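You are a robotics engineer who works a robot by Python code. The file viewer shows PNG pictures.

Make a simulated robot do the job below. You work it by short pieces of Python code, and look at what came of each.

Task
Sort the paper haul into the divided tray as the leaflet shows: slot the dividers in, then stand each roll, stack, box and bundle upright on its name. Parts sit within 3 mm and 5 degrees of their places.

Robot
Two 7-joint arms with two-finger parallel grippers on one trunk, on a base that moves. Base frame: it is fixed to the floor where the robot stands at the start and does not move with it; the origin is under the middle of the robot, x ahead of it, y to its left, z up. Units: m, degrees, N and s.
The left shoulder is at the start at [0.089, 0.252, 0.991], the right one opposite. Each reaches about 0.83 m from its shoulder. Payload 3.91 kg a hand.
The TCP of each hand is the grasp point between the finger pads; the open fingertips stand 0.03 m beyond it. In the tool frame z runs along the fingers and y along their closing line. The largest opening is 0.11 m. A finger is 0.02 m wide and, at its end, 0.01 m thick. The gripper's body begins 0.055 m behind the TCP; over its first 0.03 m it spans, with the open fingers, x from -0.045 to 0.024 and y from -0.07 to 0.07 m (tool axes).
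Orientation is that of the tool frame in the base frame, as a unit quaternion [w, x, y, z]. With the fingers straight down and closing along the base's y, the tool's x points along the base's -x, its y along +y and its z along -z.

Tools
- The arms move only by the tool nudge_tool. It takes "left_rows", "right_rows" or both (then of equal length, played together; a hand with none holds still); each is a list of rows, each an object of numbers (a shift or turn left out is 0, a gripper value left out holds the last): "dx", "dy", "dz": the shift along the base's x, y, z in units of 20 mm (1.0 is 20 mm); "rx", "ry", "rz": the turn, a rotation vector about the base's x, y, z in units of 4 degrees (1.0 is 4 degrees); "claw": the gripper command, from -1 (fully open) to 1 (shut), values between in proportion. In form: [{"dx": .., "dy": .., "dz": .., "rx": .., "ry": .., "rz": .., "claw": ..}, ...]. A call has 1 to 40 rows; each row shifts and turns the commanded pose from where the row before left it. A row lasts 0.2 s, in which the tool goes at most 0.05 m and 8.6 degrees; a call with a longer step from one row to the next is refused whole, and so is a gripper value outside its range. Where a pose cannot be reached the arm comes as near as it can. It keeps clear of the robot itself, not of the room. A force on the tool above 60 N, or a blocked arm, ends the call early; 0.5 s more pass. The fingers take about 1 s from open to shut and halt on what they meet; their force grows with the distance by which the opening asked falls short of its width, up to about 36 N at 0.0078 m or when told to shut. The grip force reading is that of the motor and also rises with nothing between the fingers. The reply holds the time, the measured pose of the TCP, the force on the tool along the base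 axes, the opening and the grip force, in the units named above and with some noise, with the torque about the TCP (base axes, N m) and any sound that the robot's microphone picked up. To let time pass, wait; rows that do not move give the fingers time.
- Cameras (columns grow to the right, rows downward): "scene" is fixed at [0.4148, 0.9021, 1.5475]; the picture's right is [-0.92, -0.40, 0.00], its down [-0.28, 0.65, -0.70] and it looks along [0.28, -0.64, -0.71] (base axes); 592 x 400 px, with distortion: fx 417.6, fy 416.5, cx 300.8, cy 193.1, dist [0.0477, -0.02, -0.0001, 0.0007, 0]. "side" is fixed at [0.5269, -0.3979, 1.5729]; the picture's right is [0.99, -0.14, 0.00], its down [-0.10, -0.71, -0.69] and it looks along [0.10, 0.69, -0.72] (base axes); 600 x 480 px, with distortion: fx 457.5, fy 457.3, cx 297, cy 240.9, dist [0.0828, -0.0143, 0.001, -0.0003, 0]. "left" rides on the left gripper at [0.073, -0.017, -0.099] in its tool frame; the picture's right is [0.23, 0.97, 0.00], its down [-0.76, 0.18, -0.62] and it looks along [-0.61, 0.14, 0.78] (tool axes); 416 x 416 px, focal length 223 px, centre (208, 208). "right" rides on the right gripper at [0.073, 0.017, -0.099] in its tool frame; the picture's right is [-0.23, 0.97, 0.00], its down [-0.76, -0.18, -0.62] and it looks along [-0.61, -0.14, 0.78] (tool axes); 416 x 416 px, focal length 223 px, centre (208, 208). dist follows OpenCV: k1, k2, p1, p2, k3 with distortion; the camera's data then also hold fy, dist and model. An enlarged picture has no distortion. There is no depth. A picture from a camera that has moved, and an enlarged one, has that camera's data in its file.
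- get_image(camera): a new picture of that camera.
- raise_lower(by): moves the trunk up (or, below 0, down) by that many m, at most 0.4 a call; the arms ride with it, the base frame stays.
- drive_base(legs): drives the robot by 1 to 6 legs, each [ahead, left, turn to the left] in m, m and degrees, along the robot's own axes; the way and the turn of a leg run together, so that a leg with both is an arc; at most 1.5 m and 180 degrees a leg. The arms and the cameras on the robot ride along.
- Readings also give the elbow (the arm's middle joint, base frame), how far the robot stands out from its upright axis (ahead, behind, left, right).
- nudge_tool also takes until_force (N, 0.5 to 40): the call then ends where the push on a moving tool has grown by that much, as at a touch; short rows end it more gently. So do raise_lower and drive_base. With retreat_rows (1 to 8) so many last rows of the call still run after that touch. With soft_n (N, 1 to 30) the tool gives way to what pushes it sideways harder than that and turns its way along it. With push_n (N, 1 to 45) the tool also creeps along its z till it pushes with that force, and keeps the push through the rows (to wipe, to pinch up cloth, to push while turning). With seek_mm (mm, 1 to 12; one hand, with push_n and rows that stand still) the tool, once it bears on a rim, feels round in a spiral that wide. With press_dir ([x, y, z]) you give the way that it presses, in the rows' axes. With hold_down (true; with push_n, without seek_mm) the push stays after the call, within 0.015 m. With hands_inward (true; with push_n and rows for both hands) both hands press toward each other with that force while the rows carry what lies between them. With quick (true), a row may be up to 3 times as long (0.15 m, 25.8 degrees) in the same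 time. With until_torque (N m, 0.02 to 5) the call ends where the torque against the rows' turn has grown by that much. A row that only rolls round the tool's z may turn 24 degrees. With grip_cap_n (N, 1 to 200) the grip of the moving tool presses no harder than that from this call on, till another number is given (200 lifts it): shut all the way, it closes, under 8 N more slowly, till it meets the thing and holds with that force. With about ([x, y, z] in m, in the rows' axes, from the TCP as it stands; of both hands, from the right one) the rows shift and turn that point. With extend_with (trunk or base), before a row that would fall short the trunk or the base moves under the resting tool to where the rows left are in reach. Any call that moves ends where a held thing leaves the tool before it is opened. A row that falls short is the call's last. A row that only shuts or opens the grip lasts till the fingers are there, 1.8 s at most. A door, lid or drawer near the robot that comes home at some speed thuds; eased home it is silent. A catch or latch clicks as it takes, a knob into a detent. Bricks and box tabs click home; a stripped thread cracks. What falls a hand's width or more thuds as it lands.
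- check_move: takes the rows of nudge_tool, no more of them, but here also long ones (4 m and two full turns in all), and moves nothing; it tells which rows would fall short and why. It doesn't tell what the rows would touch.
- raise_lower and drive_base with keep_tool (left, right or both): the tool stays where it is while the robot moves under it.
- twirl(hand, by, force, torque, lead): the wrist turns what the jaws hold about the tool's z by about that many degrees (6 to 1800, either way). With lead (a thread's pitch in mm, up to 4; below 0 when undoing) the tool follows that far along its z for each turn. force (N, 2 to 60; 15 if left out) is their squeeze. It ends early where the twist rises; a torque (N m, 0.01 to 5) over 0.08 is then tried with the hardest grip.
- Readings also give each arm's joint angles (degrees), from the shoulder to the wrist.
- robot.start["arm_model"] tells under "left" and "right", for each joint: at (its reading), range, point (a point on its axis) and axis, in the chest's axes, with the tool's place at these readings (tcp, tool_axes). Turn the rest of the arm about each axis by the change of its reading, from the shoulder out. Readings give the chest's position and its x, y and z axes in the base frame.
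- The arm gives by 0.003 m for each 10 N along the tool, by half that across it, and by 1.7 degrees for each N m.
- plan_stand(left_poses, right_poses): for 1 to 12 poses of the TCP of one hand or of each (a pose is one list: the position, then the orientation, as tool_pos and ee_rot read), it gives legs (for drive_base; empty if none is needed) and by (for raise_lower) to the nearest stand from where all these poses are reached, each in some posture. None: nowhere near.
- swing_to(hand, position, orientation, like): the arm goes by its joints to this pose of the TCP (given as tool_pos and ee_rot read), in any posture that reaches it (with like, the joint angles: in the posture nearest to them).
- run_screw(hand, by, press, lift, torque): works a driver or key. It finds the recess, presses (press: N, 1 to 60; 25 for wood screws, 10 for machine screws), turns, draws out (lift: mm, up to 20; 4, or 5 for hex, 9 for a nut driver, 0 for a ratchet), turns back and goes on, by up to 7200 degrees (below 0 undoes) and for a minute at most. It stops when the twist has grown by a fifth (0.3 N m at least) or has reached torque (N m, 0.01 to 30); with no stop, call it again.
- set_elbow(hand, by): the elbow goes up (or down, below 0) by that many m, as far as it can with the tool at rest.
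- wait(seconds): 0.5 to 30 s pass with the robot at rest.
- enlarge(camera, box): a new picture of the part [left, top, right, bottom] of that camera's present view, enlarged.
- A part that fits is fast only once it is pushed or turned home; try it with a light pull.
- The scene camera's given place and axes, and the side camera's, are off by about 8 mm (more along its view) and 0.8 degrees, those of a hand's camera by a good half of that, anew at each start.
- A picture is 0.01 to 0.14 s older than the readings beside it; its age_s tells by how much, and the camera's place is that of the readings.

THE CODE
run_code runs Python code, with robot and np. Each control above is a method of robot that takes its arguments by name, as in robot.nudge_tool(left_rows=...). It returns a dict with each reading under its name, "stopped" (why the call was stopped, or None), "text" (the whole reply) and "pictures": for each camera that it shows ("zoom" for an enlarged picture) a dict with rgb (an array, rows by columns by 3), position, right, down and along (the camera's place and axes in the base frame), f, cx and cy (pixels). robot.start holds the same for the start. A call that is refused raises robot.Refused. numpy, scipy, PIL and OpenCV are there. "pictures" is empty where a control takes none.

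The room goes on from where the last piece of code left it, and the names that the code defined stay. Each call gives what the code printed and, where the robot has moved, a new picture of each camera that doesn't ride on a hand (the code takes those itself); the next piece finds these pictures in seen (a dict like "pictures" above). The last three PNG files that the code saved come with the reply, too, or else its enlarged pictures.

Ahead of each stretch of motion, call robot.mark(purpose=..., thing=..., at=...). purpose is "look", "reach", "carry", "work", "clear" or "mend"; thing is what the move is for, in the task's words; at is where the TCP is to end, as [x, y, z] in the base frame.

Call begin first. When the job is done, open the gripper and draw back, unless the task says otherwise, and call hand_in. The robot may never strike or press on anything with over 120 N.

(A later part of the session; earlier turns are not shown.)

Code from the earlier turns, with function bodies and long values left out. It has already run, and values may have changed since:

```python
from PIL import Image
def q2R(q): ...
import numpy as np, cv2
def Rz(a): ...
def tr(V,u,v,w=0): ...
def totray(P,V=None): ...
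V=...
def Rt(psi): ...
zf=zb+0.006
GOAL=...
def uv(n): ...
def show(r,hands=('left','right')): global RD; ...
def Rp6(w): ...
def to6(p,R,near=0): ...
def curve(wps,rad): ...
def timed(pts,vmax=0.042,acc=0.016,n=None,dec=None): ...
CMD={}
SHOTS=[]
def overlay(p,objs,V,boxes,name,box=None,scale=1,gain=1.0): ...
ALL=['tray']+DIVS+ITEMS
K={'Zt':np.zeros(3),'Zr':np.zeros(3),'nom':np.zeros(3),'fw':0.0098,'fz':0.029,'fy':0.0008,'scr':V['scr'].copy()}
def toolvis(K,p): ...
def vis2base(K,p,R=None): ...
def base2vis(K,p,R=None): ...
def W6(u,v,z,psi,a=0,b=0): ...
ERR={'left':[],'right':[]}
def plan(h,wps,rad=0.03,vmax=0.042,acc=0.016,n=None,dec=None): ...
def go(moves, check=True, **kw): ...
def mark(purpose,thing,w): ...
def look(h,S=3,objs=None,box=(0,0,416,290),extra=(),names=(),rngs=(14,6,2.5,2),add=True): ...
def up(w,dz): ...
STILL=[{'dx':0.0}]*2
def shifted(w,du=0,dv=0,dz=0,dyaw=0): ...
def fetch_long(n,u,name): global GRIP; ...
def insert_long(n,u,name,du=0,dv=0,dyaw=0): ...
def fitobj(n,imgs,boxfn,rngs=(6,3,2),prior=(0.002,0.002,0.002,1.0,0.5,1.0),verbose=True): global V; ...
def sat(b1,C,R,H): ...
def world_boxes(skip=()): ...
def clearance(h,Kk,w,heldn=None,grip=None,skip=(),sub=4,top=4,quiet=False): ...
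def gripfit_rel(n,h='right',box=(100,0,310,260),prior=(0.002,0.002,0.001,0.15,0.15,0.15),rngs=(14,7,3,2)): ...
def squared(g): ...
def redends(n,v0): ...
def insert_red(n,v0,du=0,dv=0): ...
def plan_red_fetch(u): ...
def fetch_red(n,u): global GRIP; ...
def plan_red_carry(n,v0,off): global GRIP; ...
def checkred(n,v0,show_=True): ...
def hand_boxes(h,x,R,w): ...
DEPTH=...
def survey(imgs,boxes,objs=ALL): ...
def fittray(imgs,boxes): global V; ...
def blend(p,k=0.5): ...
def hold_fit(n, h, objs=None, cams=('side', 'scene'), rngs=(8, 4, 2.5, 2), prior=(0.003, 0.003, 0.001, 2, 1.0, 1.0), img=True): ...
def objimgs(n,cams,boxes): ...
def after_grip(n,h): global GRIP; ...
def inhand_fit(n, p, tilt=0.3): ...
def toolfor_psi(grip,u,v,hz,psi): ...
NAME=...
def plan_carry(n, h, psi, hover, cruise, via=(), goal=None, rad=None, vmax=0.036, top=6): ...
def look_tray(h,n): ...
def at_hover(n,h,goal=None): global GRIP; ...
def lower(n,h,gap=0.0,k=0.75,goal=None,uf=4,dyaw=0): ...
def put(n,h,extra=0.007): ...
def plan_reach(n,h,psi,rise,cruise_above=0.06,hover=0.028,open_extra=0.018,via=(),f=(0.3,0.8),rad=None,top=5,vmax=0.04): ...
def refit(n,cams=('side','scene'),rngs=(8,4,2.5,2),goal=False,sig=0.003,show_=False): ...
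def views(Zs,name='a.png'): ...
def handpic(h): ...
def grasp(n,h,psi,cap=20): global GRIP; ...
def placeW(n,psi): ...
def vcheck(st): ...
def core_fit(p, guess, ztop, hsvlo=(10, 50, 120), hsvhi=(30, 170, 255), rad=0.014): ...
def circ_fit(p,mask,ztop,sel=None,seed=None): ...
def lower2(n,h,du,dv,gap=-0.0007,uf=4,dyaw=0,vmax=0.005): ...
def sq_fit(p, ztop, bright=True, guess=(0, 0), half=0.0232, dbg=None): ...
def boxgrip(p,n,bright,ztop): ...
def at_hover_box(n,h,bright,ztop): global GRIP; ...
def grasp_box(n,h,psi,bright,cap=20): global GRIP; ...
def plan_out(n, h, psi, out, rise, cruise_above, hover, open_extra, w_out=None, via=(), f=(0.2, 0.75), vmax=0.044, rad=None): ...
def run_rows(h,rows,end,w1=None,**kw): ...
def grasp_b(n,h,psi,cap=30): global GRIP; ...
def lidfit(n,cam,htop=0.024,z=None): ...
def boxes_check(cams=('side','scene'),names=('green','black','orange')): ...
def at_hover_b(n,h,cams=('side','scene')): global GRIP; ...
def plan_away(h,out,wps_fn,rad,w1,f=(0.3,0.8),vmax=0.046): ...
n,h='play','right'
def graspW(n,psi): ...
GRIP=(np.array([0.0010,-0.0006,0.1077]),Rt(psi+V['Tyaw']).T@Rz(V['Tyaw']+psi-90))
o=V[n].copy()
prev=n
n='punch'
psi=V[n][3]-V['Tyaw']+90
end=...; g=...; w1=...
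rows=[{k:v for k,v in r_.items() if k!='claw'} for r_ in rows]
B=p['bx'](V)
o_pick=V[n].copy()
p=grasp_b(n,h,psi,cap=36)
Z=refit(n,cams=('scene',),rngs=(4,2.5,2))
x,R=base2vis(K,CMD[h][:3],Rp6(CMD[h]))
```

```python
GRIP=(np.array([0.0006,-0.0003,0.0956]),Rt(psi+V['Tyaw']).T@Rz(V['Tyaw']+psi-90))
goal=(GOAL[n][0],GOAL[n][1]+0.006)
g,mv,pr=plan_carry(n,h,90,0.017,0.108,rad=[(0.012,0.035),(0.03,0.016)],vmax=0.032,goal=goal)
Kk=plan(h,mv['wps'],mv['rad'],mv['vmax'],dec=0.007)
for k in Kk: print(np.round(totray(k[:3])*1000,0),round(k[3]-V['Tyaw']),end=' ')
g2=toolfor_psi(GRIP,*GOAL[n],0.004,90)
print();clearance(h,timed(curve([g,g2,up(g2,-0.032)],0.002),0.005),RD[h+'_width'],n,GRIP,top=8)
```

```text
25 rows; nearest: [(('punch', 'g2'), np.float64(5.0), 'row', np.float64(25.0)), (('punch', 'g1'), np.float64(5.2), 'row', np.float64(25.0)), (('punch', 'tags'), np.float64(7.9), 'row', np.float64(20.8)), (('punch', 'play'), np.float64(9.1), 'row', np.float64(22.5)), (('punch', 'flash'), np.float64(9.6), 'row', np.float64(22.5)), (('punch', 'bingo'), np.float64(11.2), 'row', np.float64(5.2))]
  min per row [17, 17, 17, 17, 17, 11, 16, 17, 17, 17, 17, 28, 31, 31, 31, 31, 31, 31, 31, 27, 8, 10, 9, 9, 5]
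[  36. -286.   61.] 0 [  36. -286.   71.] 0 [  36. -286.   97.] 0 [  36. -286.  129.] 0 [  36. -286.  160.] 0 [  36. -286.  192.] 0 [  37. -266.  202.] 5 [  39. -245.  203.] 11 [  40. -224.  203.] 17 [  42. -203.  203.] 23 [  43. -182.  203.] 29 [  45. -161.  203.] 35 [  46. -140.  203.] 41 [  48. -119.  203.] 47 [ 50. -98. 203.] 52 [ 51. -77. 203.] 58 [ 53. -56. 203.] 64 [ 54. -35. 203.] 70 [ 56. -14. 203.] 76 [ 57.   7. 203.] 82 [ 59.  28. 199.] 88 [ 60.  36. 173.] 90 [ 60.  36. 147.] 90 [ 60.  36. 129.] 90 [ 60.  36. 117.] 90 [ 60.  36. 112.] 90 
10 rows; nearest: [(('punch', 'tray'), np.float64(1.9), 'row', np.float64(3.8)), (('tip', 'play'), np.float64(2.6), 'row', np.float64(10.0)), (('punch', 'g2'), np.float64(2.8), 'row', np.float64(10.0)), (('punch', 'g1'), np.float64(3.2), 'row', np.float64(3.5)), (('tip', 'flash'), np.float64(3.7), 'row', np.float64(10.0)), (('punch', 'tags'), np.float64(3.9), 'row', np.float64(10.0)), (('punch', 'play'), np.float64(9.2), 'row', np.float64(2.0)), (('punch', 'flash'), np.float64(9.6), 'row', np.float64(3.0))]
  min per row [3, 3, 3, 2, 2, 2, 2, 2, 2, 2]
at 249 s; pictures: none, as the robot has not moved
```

```python
def lagged(Kk,tau=1.25,sub=4,extra=4):
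    Kk=np.vstack([Kk]+[Kk[-1]]*extra);t=np.arange(0,(len(Kk)-1)*sub+1)/sub;A=np.stack([np.interp(t,np.arange(len(Kk)),Kk[:,j]) for j in range(6)],1);x=A[0].copy();out=[]
    for a in A: x=x+(a-x)*(1-np.exp(-1/sub/tau));out.append(x)
    return np.array(out)[::sub]
zc=g[2]+0.118-0.017
a=CMD[h].copy();a[2]=zc;b=g.copy();b[2]=zc
via=W6(0.052,-0.03,0,88);via[2]=zc
wps=[a,via,b,g];rad=[(0.014,0.03),0.04,(0.02,0.016)]
Kk=plan(h,wps,rad,0.032,dec=0.007)
for k in Kk: print(np.round(totray(k[:3])*1000,0),round(k[3]-V['Tyaw']),end=' ')
print();clearance(h,Kk,RD[h+'_width'],n,GRIP,top=6);clearance(h,lagged(Kk),RD[h+'_width'],n,GRIP,top=6)
```

```text
[  36. -286.   61.] 0 [  36. -286.   71.] 0 [  36. -286.   97.] 0 [  36. -286.  129.] 0 [  36. -286.  160.] 0 [  36. -286.  192.] 0 [  36. -274.  211.] 4 [  37. -257.  213.] 10 [  38. -240.  213.] 16 [  39. -223.  213.] 21 [  41. -206.  213.] 27 [  42. -189.  213.] 33 [  43. -172.  213.] 39 [  44. -155.  213.] 45 [  45. -138.  213.] 51 [  46. -120.  213.] 57 [  47. -103.  213.] 63 [ 48. -86. 213.] 68 [ 49. -69. 213.] 74 [ 50. -50. 213.] 80 [ 52. -25. 213.] 86 [ 56.   7. 213.] 89 [ 59.  35. 204.] 90 [ 60.  36. 173.] 90 [ 60.  36. 147.] 90 [ 60.  36. 129.] 90 [ 60.  36. 117.] 90 [ 60.  36. 112.] 90 
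27 rows; nearest: [(('punch', 'g2'), np.float64(5.0), 'row', np.float64(27.0)), (('punch', 'g1'), np.float64(5.2), 'row', np.float64(27.0)), (('punch', 'play'), np.float64(9.1), 'row', np.float64(24.5)), (('punch', 'tags'), np.float64(9.6), 'row', np.float64(22.8)), (('punch', 'flash'), np.float64(9.6), 'row', np.float64(24.5)), (('punch', 'bingo'), np.float64(13.4), 'row', np.float64(5.2))]
  min per row [17, 17, 17, 17, 17, 13, 25, 27, 27, 27, 27, 27, 27, 34, 41, 41, 41, 41, 41, 41, 41, 32, 10, 10, 9, 9, 5]
31 rows; nearest: [(('punch', 'tags'), np.float64(3.2), 'row', np.float64(24.0)), (('punch', 'g2'), np.float64(5.4), 'row', np.float64(31.0)), (('punch', 'g1'), np.float64(5.6), 'row', np.float64(31.0)), (('punch', 'bingo'), np.float64(5.8), 'row', np.float64(6.5)), (('punch', 'play'), np.float64(9.2), 'row', np.float64(31.0)), (('punch', 'flash'), np.float64(9.3), 'row', np.float64(26.0))]
  min per row [17, 17, 17, 17, 17, 12, 6, 14, 21, 24, 26, 26, 27, 27, 33, 41, 41, 41, 41, 41, 41, 38, 23, 3, 3, 7, 9, 9, 7, 6, 5]
at 249 s; pictures: none, as the robot has not moved
```

```python
a2=shifted(a,0,-0.012,0);b2=shifted(b,0,0.010,0)
wps=[a2,via,b2,g];rad=[(0.014,0.03),0.04,(0.02,0.016)]
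Kk=plan(h,wps,rad,0.032,dec=0.007)
p1=clearance(h,Kk,RD[h+'_width'],n,GRIP,top=6);p2=clearance(h,lagged(Kk),RD[h+'_width'],n,GRIP,top=6)
assert min(p1.min(),p2.min())>0.0045
mark('carry',NAME[n],placeW(n,90))
r=go({h:dict(wps=wps,rad=rad,vmax=0.032,dec=0.007,post=STILL[:1])})
p=at_hover_b(n,h)
```

```text
27 rows; nearest: [(('punch', 'g2'), np.float64(5.0), 'row', np.float64(27.0)), (('punch', 'g1'), np.float64(5.2), 'row', np.float64(27.0)), (('punch', 'play'), np.float64(9.1), 'row', np.float64(24.5)), (('punch', 'flash'), np.float64(9.6), 'row', np.float64(24.8)), (('punch', 'tags'), np.float64(9.9), 'row', np.float64(27.0)), (('punch', 'tray'), np.float64(17.0), 'row', np.float64(27.0))]
  min per row [17, 18, 19, 21, 23, 18, 25, 27, 27, 27, 27, 27, 27, 32, 41, 41, 41, 41, 41, 41, 41, 34, 16, 13, 9, 9, 5]
31 rows; nearest: [(('punch', 'g2'), np.float64(5.4), 'row', np.float64(31.0)), (('punch', 'g1'), np.float64(5.6), 'row', np.float64(31.0)), (('punch', 'tags'), np.float64(7.6), 'row', np.float64(23.8)), (('punch', 'play'), np.float64(9.2), 'row', np.float64(26.0)), (('punch', 'flash'), np.float64(9.3), 'row', np.float64(26.0)), (('punch', 'bingo'), np.float64(10.3), 'row', np.float64(6.8))]
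  min per row [17, 17, 18, 20, 21, 19, 10, 14, 21, 24, 26, 26, 27, 27, 30, 41, 41, 41, 41, 41, 41, 38, 24, 8, 9, 9, 9, 9, 7, 6, 5]
28 rows
t 254.5 stopped None
right uvh [ 60.   35.7 110.6] ypr [89.76 -0.08 -0.08] F [0.6, 0.7, -2.1] T [-0.01, -0.03, 0.0] w 0.0203 g 35.8 q [116   3 -88  78  89 -92 -15] el [-0.05 -0.25  0.29]
["right joints allow a turn about the tool's z of: [190.0, -150.0]"]
   read-cmd [ 0.5 -0.5 -1.2] [-0.21 -0.11 -0.05]
h82 n 213 med 0.34 p90 1.15 shift [-0.09 -0.22  0.69] [0.07 0.01 0.06] sd [0.1  0.16 0.07]
tool by camera: uvh [ 59.89  35.32 112.11] ypr [89.68  0.01 -0.13]
by grip off goal [ 0.17  5.44 16.51] ends [ -0.4 -58.6  16.3] [  0.7 128.4  16.7] top [ 0.2  5.2 99.5]
   right 20 med 0.45 p90 1.0;   scene 25 med 0.16 p90 0.47;   scene 42 med 0.17 p90 0.42;
punch uvh [59.96 34.3  15.75] ypr [-0.26 -0.13  0.2 ] sd [0.08 0.34 0.23 0.03 0.12 0.03]
by fit  off goal [-0.04  4.8  15.75] ends [ -0.5 -59.2  16. ] [  0.4 127.8  15.5] top [ 0.3  5.  98.8]
grip [ 1.24 -0.09 96.35]
at 255 s; pictures: scene, side, a.png
```

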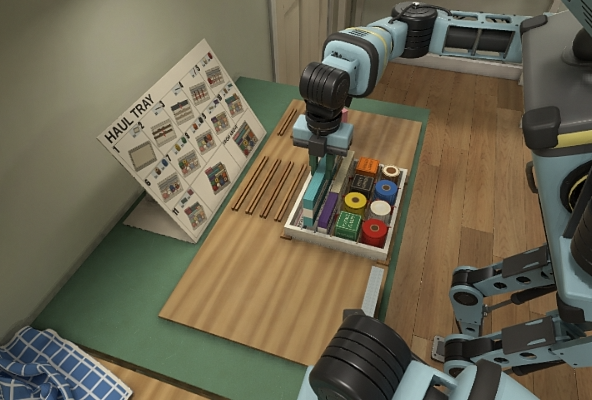

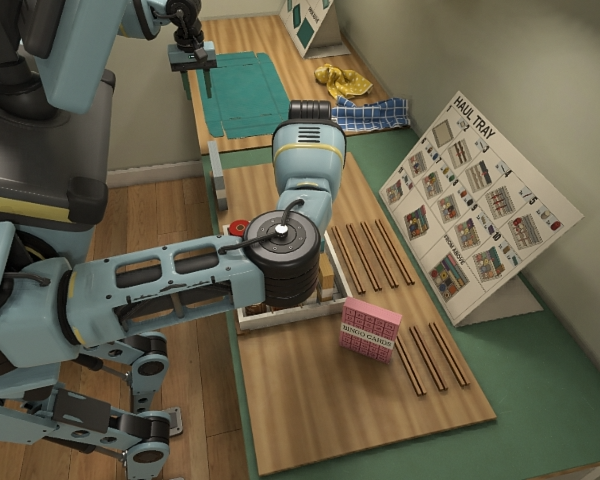

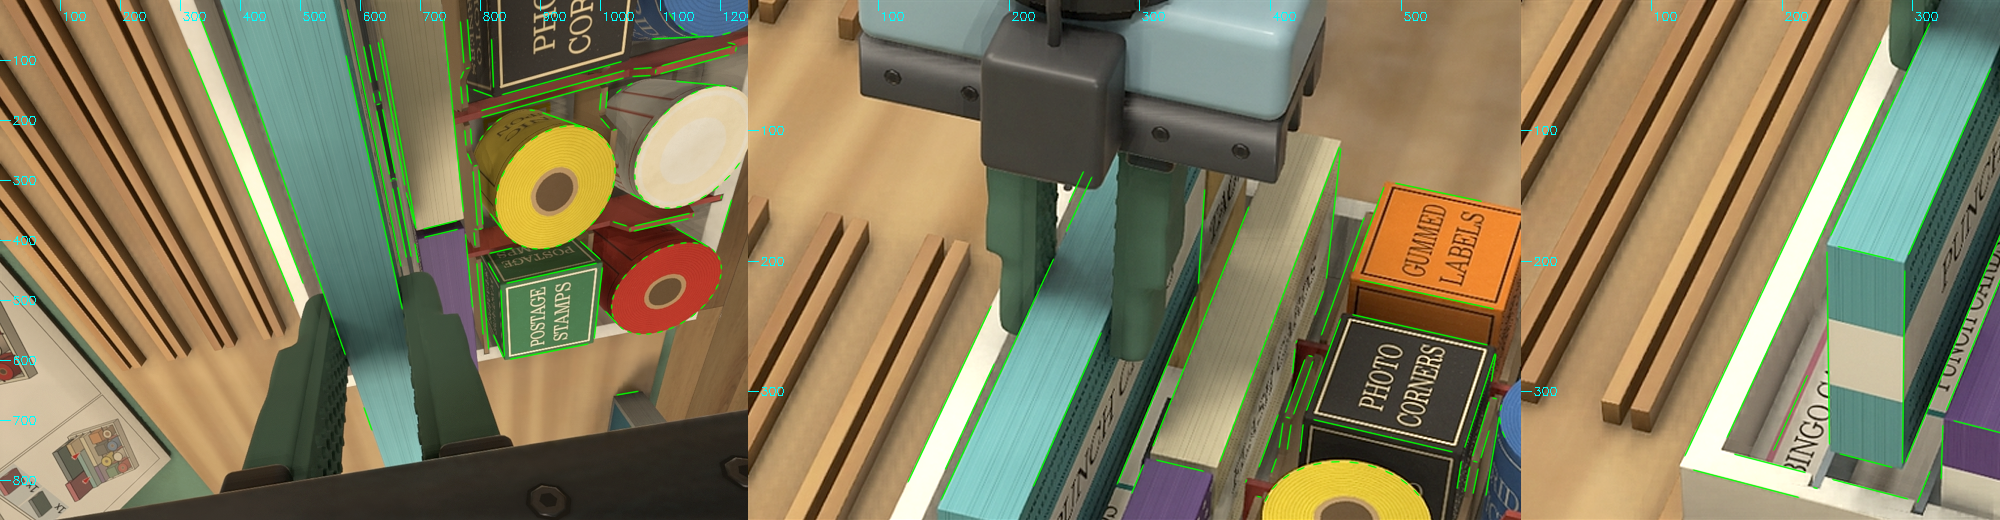

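```python
a=shifted(CMD[h],0.0,-0.0054,-0.0105,0.1);mark('carry',NAME[n],placeW(n,90))
r=go({h:dict(wps=[a],rad=0.001,vmax=0.005,acc=0.003,dec=0.003)},until_force=4)
p=at_hover_b(n,h)
```

```text
4 rows
t 255.7 stopped None
right uvh [ 58.8  29.1 101.6] ypr [90.17  0.    0.  ] F [0.9, -0.1, -1.6] T [0.0, 0.0, -0.01] w 0.0203 g 35.7 q [116   4 -89  78  89 -91 -15] el [-0.05 -0.26  0.29]
["right joints allow a turn about the tool's z of: [190.0, -150.0]"]
   read-cmd [-0.6 -1.7  0.3] [ 0.1  -0.02  0.03]
h83 n 196 med 0.38 p90 1.03 shift [0.39 0.61 0.39] [-0.08 -0.01 -0.1 ] sd [0.1  0.15 0.06]
tool by camera: uvh [ 59.79  29.6  102.23] ypr [90.12 -0.04 -0.04]
by grip off goal [-0.06 -1.07  5.87] ends [  0.2 -65.1   6.2] [ -0.3 121.9   5.5] top [ 0.2 -0.8 88.9]
   right 21 med 0.41 p90 2.02;   scene 24 med 0.18 p90 0.49;   scene 41 med 0.18 p90 0.54;
punch uvh [59.99 28.24  5.46] ypr [ 0.2  -0.16  0.17] sd [0.09 0.36 0.24 0.03 0.13 0.03]
by fit  off goal [-0.01 -1.26  5.46] ends [  0.3 -65.3   5.7] [ -0.3 121.7   5.2] top [ 0.2 -1.  88.5]
grip [ 1.44 -0.14 96.76]
at 256 s; pictures: scene, side, a.png
```

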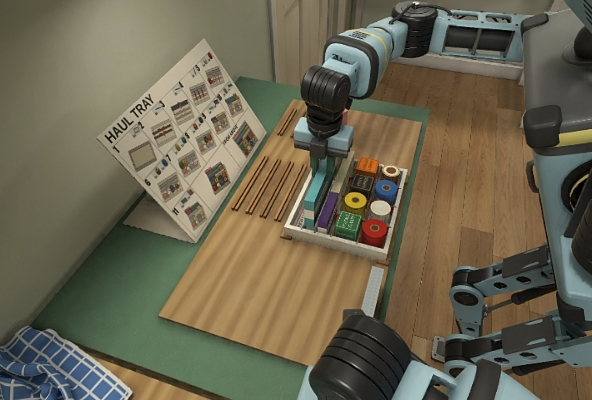

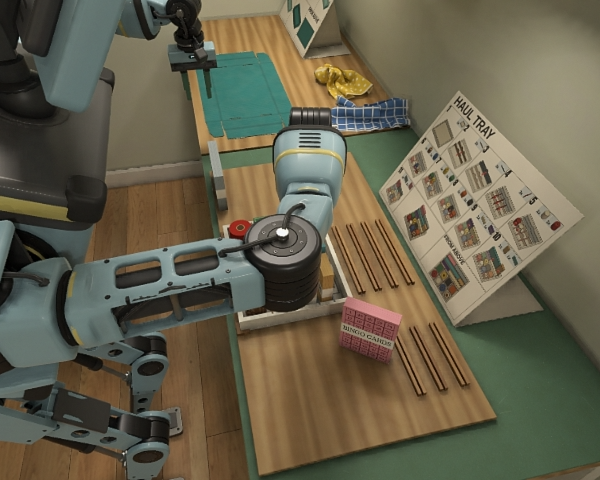

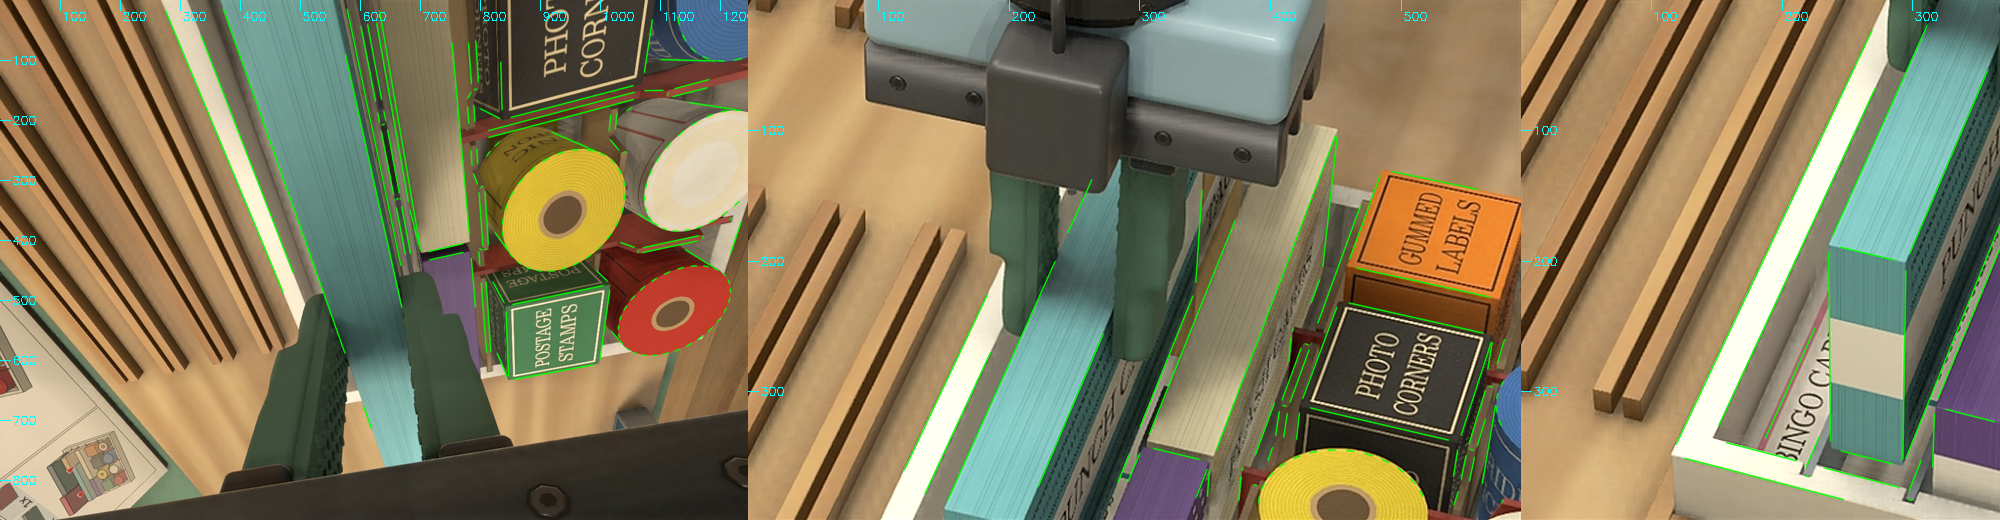

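```python
r=lower2(n,h,0.0,0.3,gap=-0.0015)
p=at_hover_b(n,h)
```

```text
9 rows
t 257.9 stopped None
right uvh [58.9 30.1 67.5] ypr [90.17  0.    0.  ] F [-1.0, 0.1, -1.9] T [-0.01, 0.02, -0.06] w 0.0203 g 35.9 q [112   4 -91  78  86 -88 -16] el [-0.05 -0.26  0.27]
["right joints allow a turn about the tool's z of: [190.0, -150.0]"]
   read-cmd [-0.6 -1.   1.1] [ 0.1  -0.02  0.03]
h84 n 138 med 0.39 p90 1.14 shift [-0.51  0.4   0.34] [-0.06  0.06  0.04] sd [0.08 0.14 0.06]
tool by camera: uvh [59.69 30.47 67.76] ypr [90.19  0.03  0.03]
by grip off goal [ -0.23  -0.53 -29.  ] ends [  0.2 -64.5 -28.6] [ -0.7 122.5 -29.4] top [ 0.1 -0.2 54. ]
   right 21 med 0.4 p90 2.32;   scene 14 med 0.37 p90 0.57;   scene 20 med 0.35 p90 0.59;
punch uvh [ 60.19  29.1  -29.06] ypr [ 0.29 -0.03 -0.06] sd [0.17 0.9  0.32 0.08 0.29 0.07]
by fit  off goal [  0.19  -0.4  -29.06] ends [  0.7 -64.4 -29. ] [ -0.3 122.6 -29.1] top [ 0.1 -0.4 53.9]
grip [ 1.31 -0.56 96.83]
at 258 s; pictures: scene, side, a.png
```

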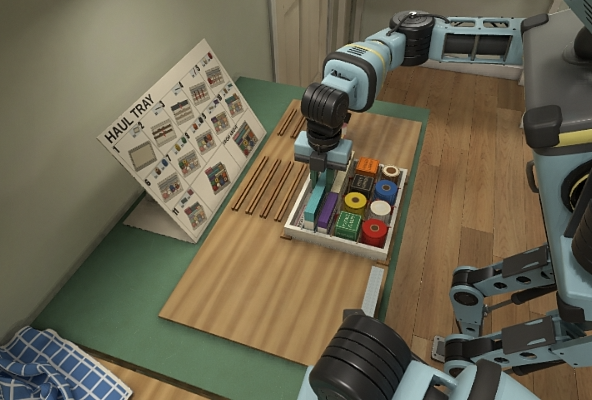

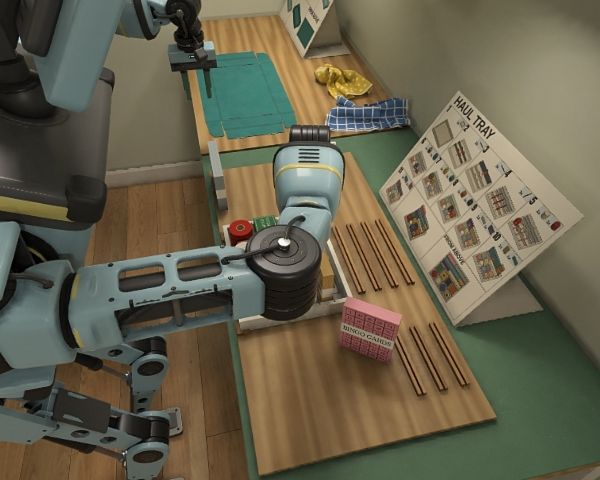

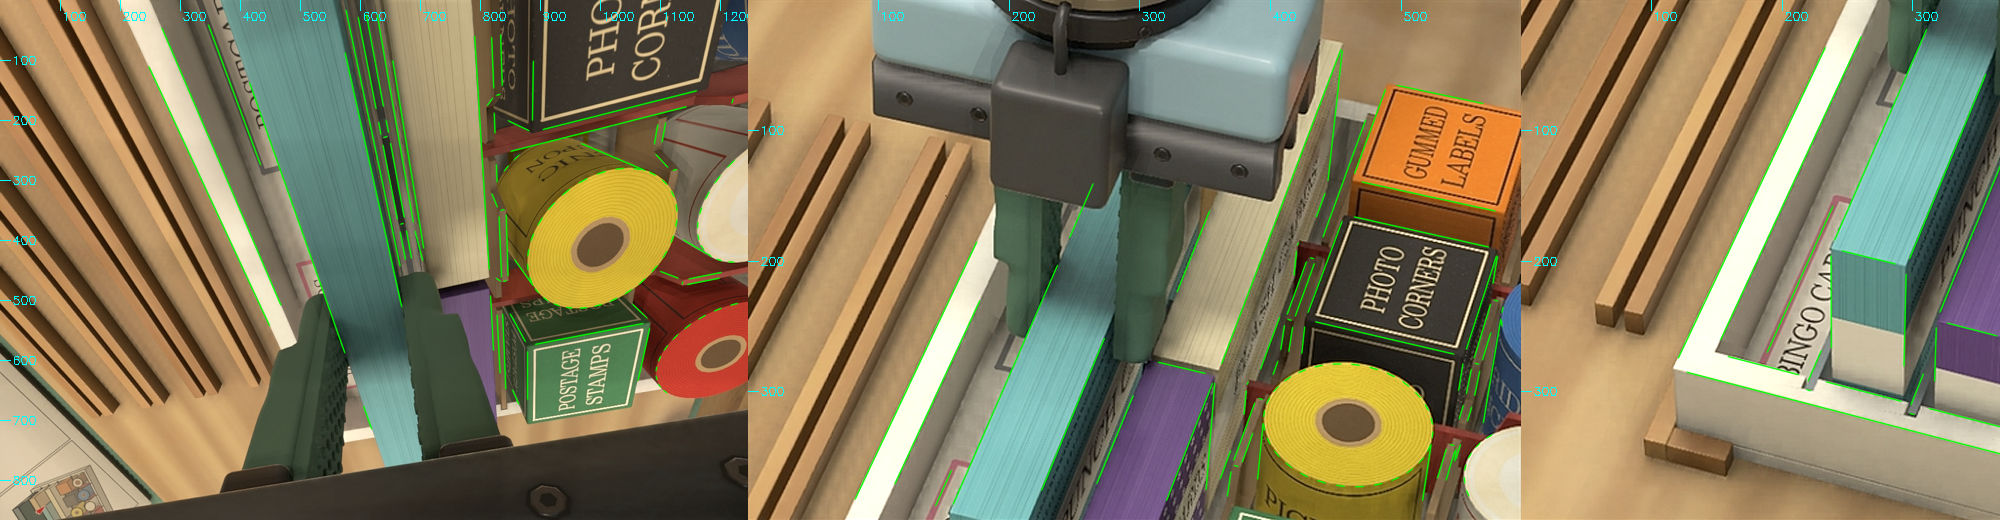

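```python
o=V[n].copy();put(n,h,extra=0.019);V[n]=np.r_[tr(V,0.060,0.0293,-0.028),V['Tyaw']+0.2,0,0]
DEPTH['bingo']=0.017;DEPTH['post']=0.017
psiB=V['bingo'][3]-V['Tyaw']+90;print(psiB,uv('bingo'))
gB,rowsR,endR,wR=plan_out('bingo','right',psiB,(5,12,18),0.045,0.05,0.030,0.018,rad=[(0.022,0.035),(0.04,0.016)],vmax=0.04)
rowsR=[{k:v for k,v in r_.items() if k!='claw'} for r_ in rowsR]
print();Z=refit('post',rngs=(4,2.5,2));psiP=V['post'][3]-V['Tyaw']+90;print(psiP,uv('post'))
gP=graspW('post',psiP);wpsL=[up(gP,0.052),up(gP,0.030)];radL=[(0.05,0.018)]
KL=plan('left',wpsL,radL,0.04,dec=0.008);clearance('left',KL,0.040,top=3)
for k in KL: print(np.round(totray(k[:3])*1000,0),round(k[3]-V['Tyaw']),end=' ')
views(Z[:3])
```

```text
t 258.5 stopped None
right uvh [59.  30.2 67.6] ypr [90.17  0.    0.  ] F [-0.2, -0.5, 0.0] T [-0.01, 0.0, 0.02] w 0.0407 g 0.1 q [112   4 -91  78  86 -88 -16] el [-0.05 -0.26  0.27]
["right joints allow a turn about the tool's z of: [190.0, -150.0]"]
142.5751388706622 [ 0.1072 -0.2243]
12 rows; nearest: [(('tip', 'bingo'), np.float64(11.9), 'row', np.float64(12.0)), (('tip', 'punch'), np.float64(17.1), 'row', np.float64(0.0)), (('tip', 'play'), np.float64(37.1), 'row', np.float64(0.0)), (('tip', 'flash'), np.float64(38.2), 'row', np.float64(0.0))]
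  min per row [17, 28, 46, 41, 42, 43, 30, 30, 31, 26, 17, 12]
  descent: 3 rows; nearest: [(('tip', 'bingo'), np.float64(8.9), 'row', np.float64(3.0)), (('finger', 'bingo'), np.float64(11.9), 'row', np.float64(3.0))]
  min per row [9, 9, 9]
[ 60.  31. 101.] 90 [ 60.  31. 112.] 90 [ 61.  25. 139.] 91 [ 67.  -9. 147.] 98 [ 73. -43. 148.] 105 [ 80. -78. 149.] 112 [  86. -112.  150.] 119 [  92. -146.  150.] 127 [  98. -177.  151.] 133 [ 102. -201.  151.] 138 [ 106. -218.  146.] 141 [ 107. -224.  137.] 143 [ 107. -224.  132.] 143 
post: ['side', 'side', 'scene'] edges 80/80 med 0.20 p80 0.44 moved [-0.1  0.1  0. ]
90.0292142038429 [-0.1034  0.297 ]
10 rows; nearest: [(('tip', 'post'), np.float64(11.9), 'row', np.float64(10.0))]
  min per row [123, 103, 69, 37, 36, 35, 32, 26, 16, 12]
[-115.  515.  140.] 90 [-114.  507.  139.] 90 [-113.  485.  139.] 90 [-111.  450.  138.] 90 [-110.  413.  137.] 90 [-108.  376.  136.] 90 [-106.  344.  135.] 90 [-105.  319.  133.] 90 [-104.  302.  126.] 90 [-103.  297.  117.] 90 [-103.  297.  112.] 90
at 259 s; pictures: scene, side, a.png
```

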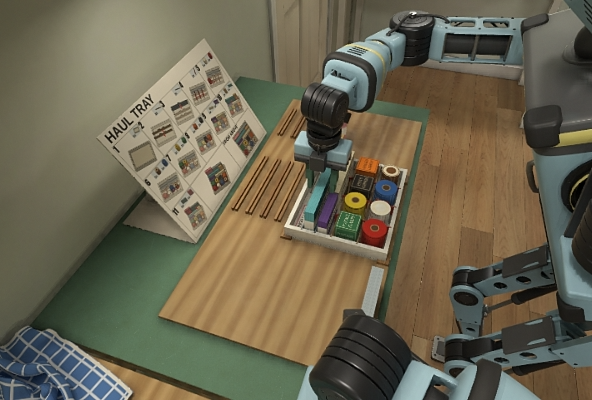

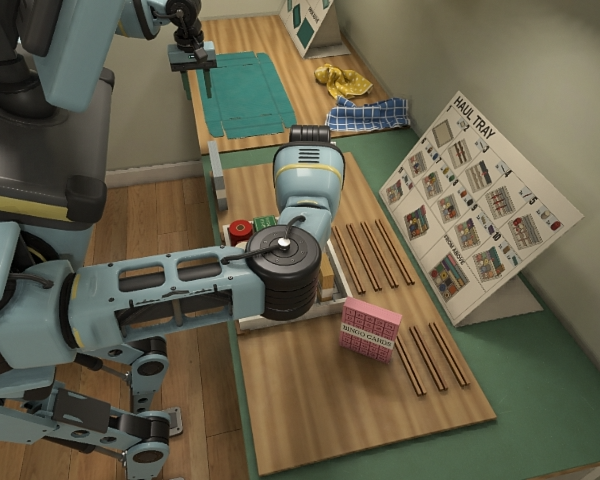

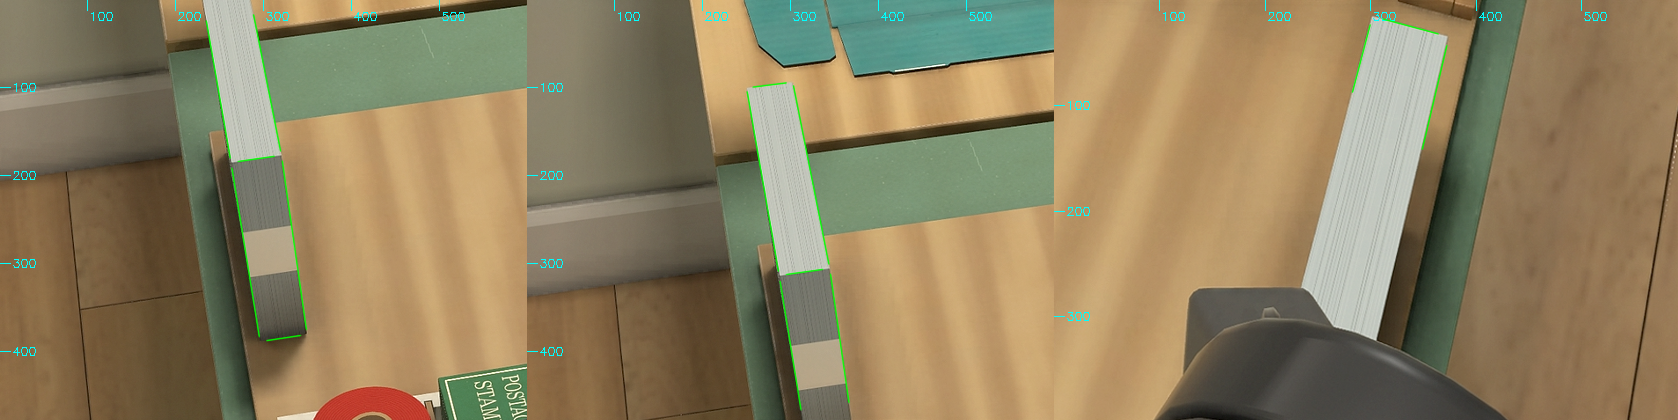

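```python
def handgap(kl,kr,wl=0.04,wr=0.04):
    A=hand_boxes('left',*base2vis(K,kl[:3],Rp6(kl)),wl);B=hand_boxes('right',*base2vis(K,kr[:3],Rp6(kr)),wr)
    C=np.array([b[1] for b in B]);R_=np.array([b[2] for b in B]);H=np.array([b[3] for b in B]);res=[]
    for a in A: s=sat(a,C,R_,H);res.append((round(s.min()*1000,1),a[0],B[s.argmin()][0]))
    return sorted(res)[:2]
pl=placeW('post',90)
for dz in(0,0.04,0.08,0.12): print(dz,handgap(up(pl,dz),endR))
```

```text
0 [(np.float64(15.9), 'cam', 'body'), (np.float64(73.9), 'wrist', 'body')]
0.04 [(np.float64(15.9), 'cam', 'body'), (np.float64(73.9), 'wrist', 'body')]
0.08 [(np.float64(15.9), 'cam', 'body'), (np.float64(73.9), 'wrist', 'body')]
0.12 [(np.float64(16.4), 'cam', 'wrist'), (np.float64(74.4), 'wrist', 'wrist')]
(st)
at 259 s; pictures: none, as the robot has not moved
```

```python
prev,n,h,psi='punch','bingo','right',psiB
mark('reach',NAME[n],gB)
r=run_rows(h,rowsR,endR,wR)
Z=refit(prev,goal=True,cams=('scene',),rngs=(5,3,2))[-1:]+refit(n,cams=('scene',),rngs=(4,2.5,2))[:1]
for m_ in('tags','play','flash'): refit(m_,goal=True,cams=('scene',),rngs=(3,2))
views(Z+[handpic(h)])
```

```text
15 rows
t 261.9 stopped None
right uvh [ 107.1 -224.3  130.6] ypr [142.37   0.08   0.14] F [0.3, -0.2, 0.6] T [0.0, 0.0, -0.01] w 0.0407 g 0.0 q [116  38 -85  90  90 -95 -90] el [-0.1  -0.45  0.29]
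["right joints allow a turn about the tool's z of: [260.0, -80.0]"]
   read-cmd [ 0.2 -0.  -1.5] [-0.17  0.08  0.18]
punch: ['scene', 'scene'] edges 57/57 med 0.41 p80 0.50 moved [-0.6  0.8 -0. ] OFF GOAL [-0.5  0.6] yaw 0.2
bingo: ['scene'] edges 38/38 med 0.21 p80 0.44 moved [-0.1  0.1 -0.2]
tags: ['scene'] edges 18/18 med 0.13 p80 0.28 moved [ 0.  -0.  -0.1] OFF GOAL [ 0.5 -0.9] yaw -0.4
play: ['scene'] edges 23/28 med 0.46 p80 1.60 moved [ 0.2 -0.  -0.1] OFF GOAL [-0.2  0.5] yaw -0.3
flash: ['scene', 'scene'] edges 55/56 med 0.23 p80 0.32 moved [ 0. -0.  0.] OFF GOAL [-0.6  0.4] yaw 0.2
at 262 s; pictures: scene, side, a.png
```

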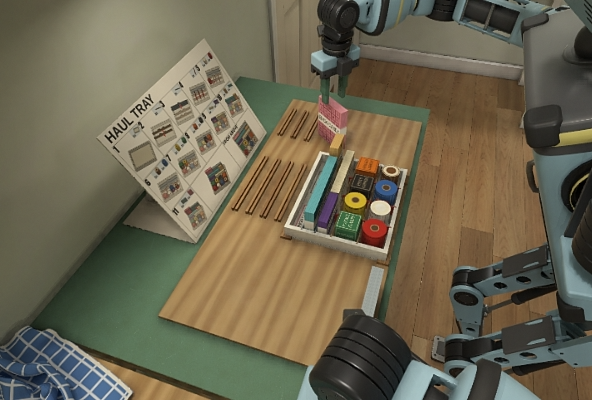

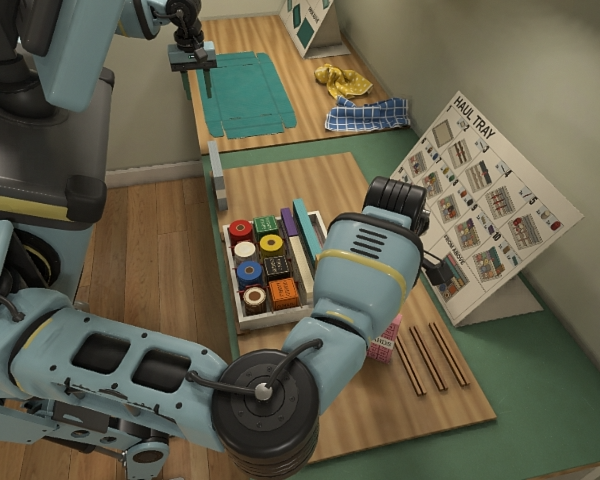

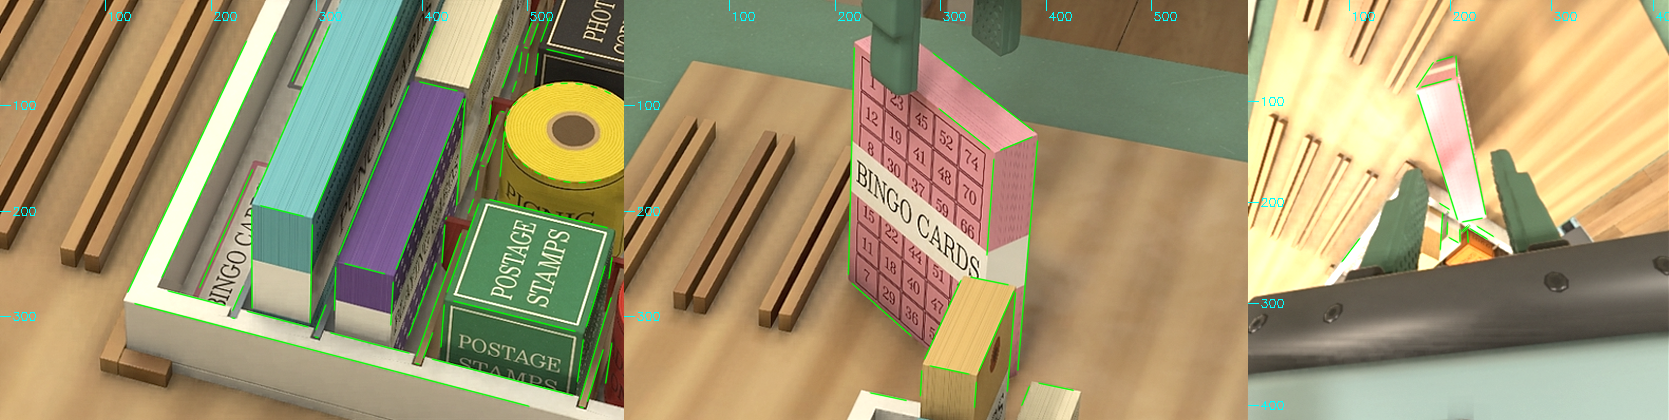

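```python
DEPTH[n]=0.027;CMD[h]=CMD[h]+0.3*ERR[h][-1]
o_pick=V[n].copy()
p=grasp_b(n,h,psi,cap=36)
G1=GRIP;V[n]=o_pick.copy();Z=refit(n,cams=('scene',),rngs=(4,2.5,2))
x,R=base2vis(K,np.array(RD[h+'_tool_pos']),q2R(RD[h+'_ee_rot']));print('by reading',np.round((V[n][:3]-x)@R*1000,2))
x,R=base2vis(K,CMD[h][:3],Rp6(CMD[h]));print('by cmd',np.round((V[n][:3]-x)@R*1000,2))
```

```text
6 rows
t 263.7 stopped None
right uvh [ 107.3 -223.8   91.5] ypr [142.37   0.08   0.14] F [-0.1, 0.3, 0.4] T [0.0, -0.02, -0.01] w 0.0217 g 36.2 q [112  38 -86  90  87 -92 -90] el [-0.1  -0.45  0.27]
["right joints allow a turn about the tool's z of: [260.0, -80.0]"]
   read-cmd [ 0.6  0.4 -0.6] [-0.17  0.08  0.18]
   right 29 med 0.35 p90 0.99;
bingo uvh [ 107.4  -225.12  -31.13] ypr [52.66  0.34 -0.37] sd [0.11 0.18 0.38 0.14 0.07 0.06]
grip [ -1.13  -0.01 122.09] [89.78 -0.46 -0.56]
bingo: ['scene'] edges 37/37 med 0.23 p80 0.33 moved [-0. -0.  0.]
by reading [ -0.7    0.45 126.34]
by cmd [ -0.03   0.02 126.91]
at 264 s; pictures: scene, side, a.png
```

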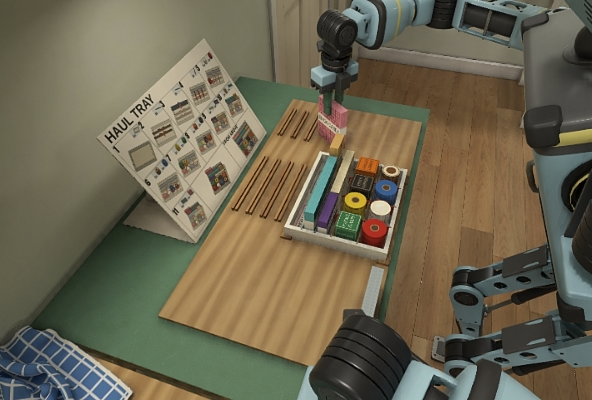

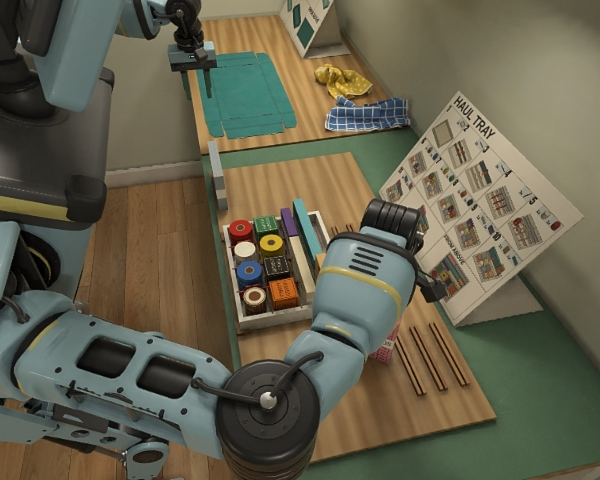

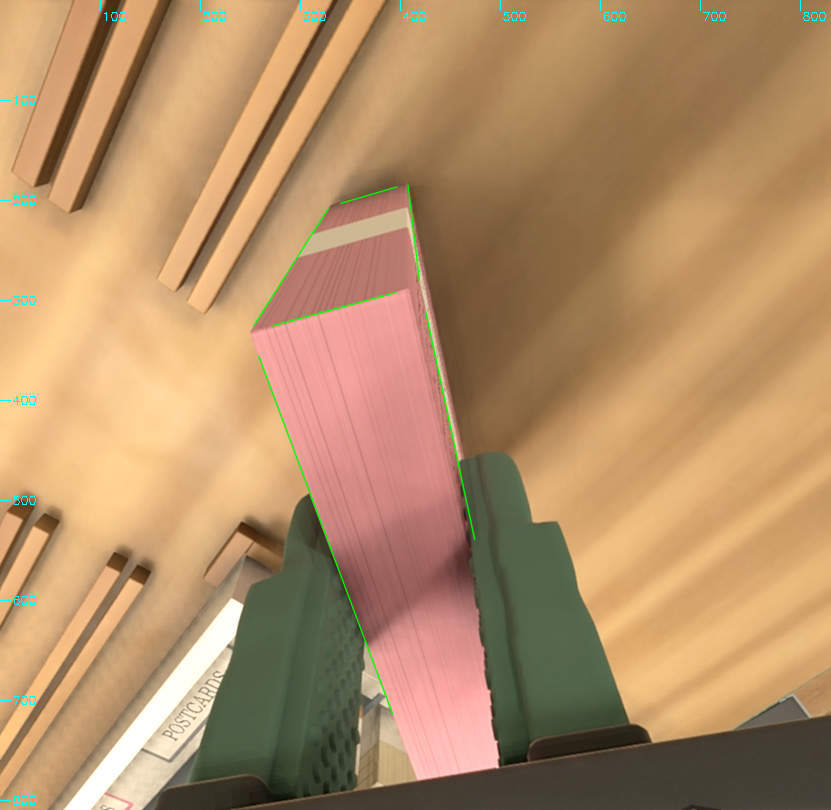

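```python
GRIP=(np.array([-0.0005,-0.0001,0.1265]),Rt(psi+V['Tyaw']).T@Rz(V['Tyaw']+psi-90))
g=toolfor_psi(GRIP,GOAL[n][0],GOAL[n][1]-0.001,0.012,90);zc=g[2]+0.022
a=CMD[h].copy();a[2]=zc
v1=W6(0.108,-0.155,0,93);v1[2]=zc
v2=W6(0.100,0.0,0,90);v2[2]=zc
b=g.copy();b[2]=zc
wps=[a,v1,v2,b,g];rad=[(0.035,0.02),0.03,0.04,(0.025,0.016)]
Kk=plan(h,wps,rad,0.034,dec=0.007)
for k in Kk: print(np.round(totray(k[:3])*1000,0),round(k[3]-V['Tyaw']),end=' ')
print();p1=clearance(h,Kk,RD[h+'_width'],n,GRIP,top=6);p2=clearance(h,lagged(Kk),RD[h+'_width'],n,GRIP,top=6)
clearance(h,timed(curve([g,up(g,-0.040)],0.002),0.01),RD[h+'_width'],n,GRIP,top=6);print([b_[0] for b_ in world_boxes(())][-8:])
```

```text
[ 107. -224.   92.] 143 [ 107. -224.  102.] 143 [ 107. -224.  128.] 143 [ 107. -217.  154.] 138 [ 107. -209.  159.] 131 [ 107. -200.  160.] 125 [ 107. -191.  160.] 119 [ 107. -182.  160.] 113 [ 107. -172.  160.] 106 [ 107. -159.  160.] 100 [ 106. -139.  160.] 94 [ 105. -105.  160.] 92 [103. -71. 160.] 91 [101. -37. 160.] 91 [ 99.  -4. 160.] 90 [ 96.  28. 160.] 90 [ 93.  54. 160.] 90 [ 90.  71. 153.] 90 [ 90.  74. 143.] 90 [ 90.  74. 138.] 90 
19 rows; nearest: [(('bingo', 'punch'), np.float64(9.1), 'row', np.float64(18.0)), (('bingo', 'g2'), np.float64(9.3), 'row', np.float64(17.8)), (('bingo', 'tags'), np.float64(11.3), 'row', np.float64(7.8)), (('bingo', 'rack'), np.float64(11.7), 'row', np.float64(0.0)), (('bingo', 'tray'), np.float64(12.0), 'row', np.float64(19.0)), (('bingo', 'g1'), np.float64(32.9), 'row', np.float64(18.0))]
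  min per row [12, 12, 28, 34, 34, 28, 19, 11, 12, 17, 21, 21, 20, 17, 15, 12, 10, 9, 9]
23 rows; nearest: [(('bingo', 'g2'), np.float64(5.8), 'row', np.float64(19.5)), (('bingo', 'punch'), np.float64(9.1), 'row', np.float64(23.0)), (('bingo', 'tags'), np.float64(11.3), 'row', np.float64(8.8)), (('bingo', 'rack'), np.float64(11.7), 'row', np.float64(0.0)), (('bingo', 'tray'), np.float64(12.3), 'row', np.float64(23.0)), (('bingo', 'g1'), np.float64(32.9), 'row', np.float64(23.0))]
  min per row [12, 12, 12, 29, 31, 28, 29, 20, 11, 12, 16, 19, 20, 20, 18, 15, 12, 11, 7, 6, 7, 9, 9]
5 rows; nearest: [(('bingo', 'tray'), np.float64(2.5), 'row', np.float64(1.5)), (('bingo', 'g2'), np.float64(3.3), 'row', np.float64(1.2)), (('bingo', 'punch'), np.float64(9.1), 'row', np.float64(0.0)), (('tip', 'punch'), np.float64(13.5), 'row', np.float64(5.0)), (('bingo', 'g1'), np.float64(32.9), 'row', np.float64(0.0)), (('tip', 'play'), np.float64(33.5), 'row', np.float64(5.0))]
  min per row [5, 3, 3, 3, 3]
['orange', 'play', 'flash', 'punch', 'tags', 'bingo', 'post', 'leaflet']
at 264 s; pictures: none, as the robot has not moved
```

```python
v1=W6(0.112,-0.160,0,93);v1[2]=zc;wps=[a,v1,v2,b,g];rad=[(0.035,0.02),0.03,0.04,(0.02,0.014)]
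Kk=plan(h,wps,rad,0.034,dec=0.007);p2=clearance(h,lagged(Kk),RD[h+'_width'],n,GRIP,top=4);assert p2.min()>0.005
mark('carry',NAME[n],placeW(n,90))
r=go({h:dict(wps=wps,rad=rad,vmax=0.034,dec=0.007,post=STILL[:1])})
p=at_hover_b(n,h)
```

```text
24 rows; nearest: [(('bingo', 'g2'), np.float64(5.8), 'row', np.float64(20.2)), (('bingo', 'punch'), np.float64(9.1), 'row', np.float64(24.0)), (('bingo', 'rack'), np.float64(11.7), 'row', np.float64(0.0)), (('bingo', 'tray'), np.float64(12.3), 'row', np.float64(24.0))]
  min per row [12, 12, 12, 27, 34, 29, 31, 26, 16, 14, 18, 21, 22, 22, 20, 18, 15, 12, 10, 7, 6, 8, 9, 9]
21 rows
t 268.0 stopped None
right uvh [ 87.9  75.5 137.4] ypr [89.92  0.    0.  ] F [0.1, -0.3, -1.4] T [-0.02, -0.01, -0.02] w 0.0216 g 36.3 q [120  -7 -87  60  91 -94 -23] el [-0.06 -0.2   0.31]
["right joints allow a turn about the tool's z of: [190.0, -150.0]"]
   read-cmd [-2.1  1.3 -0.3] [-0.04 -0.02  0.03]
h86 n 144 med 0.38 p90 1.31 shift [ 0.65 -0.52  0.  ] [-0.    0.12 -0.1 ] sd [0.12 0.19 0.1 ]
tool by camera: uvh [ 89.24  75.18 137.96] ypr [89.96  0.03  0.07]
by grip off goal [-0.84  0.02 11.46] ends [-0.9 27.5 11.5] [ -0.8 123.5  11.4] top [ -0.8   0.2 136.5]
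   right 26 med 0.51 p90 1.15;   side 11 med 0.39 p90 0.61;   scene 27 med 0.28 p90 0.54;
bingo uvh [89.31 76.41 11.42] ypr [0.28 0.08 0.01] sd [0.06 0.11 0.15 0.04 0.06 0.04]
by fit  off goal [-0.79  0.91 11.42] ends [-0.6 28.4 11.4] [ -1.  124.4  11.5] top [ -0.8   0.7 136.4]
grip [ -1.39  -0.15 126.54]
at 268 s; pictures: scene, side, a.png
```

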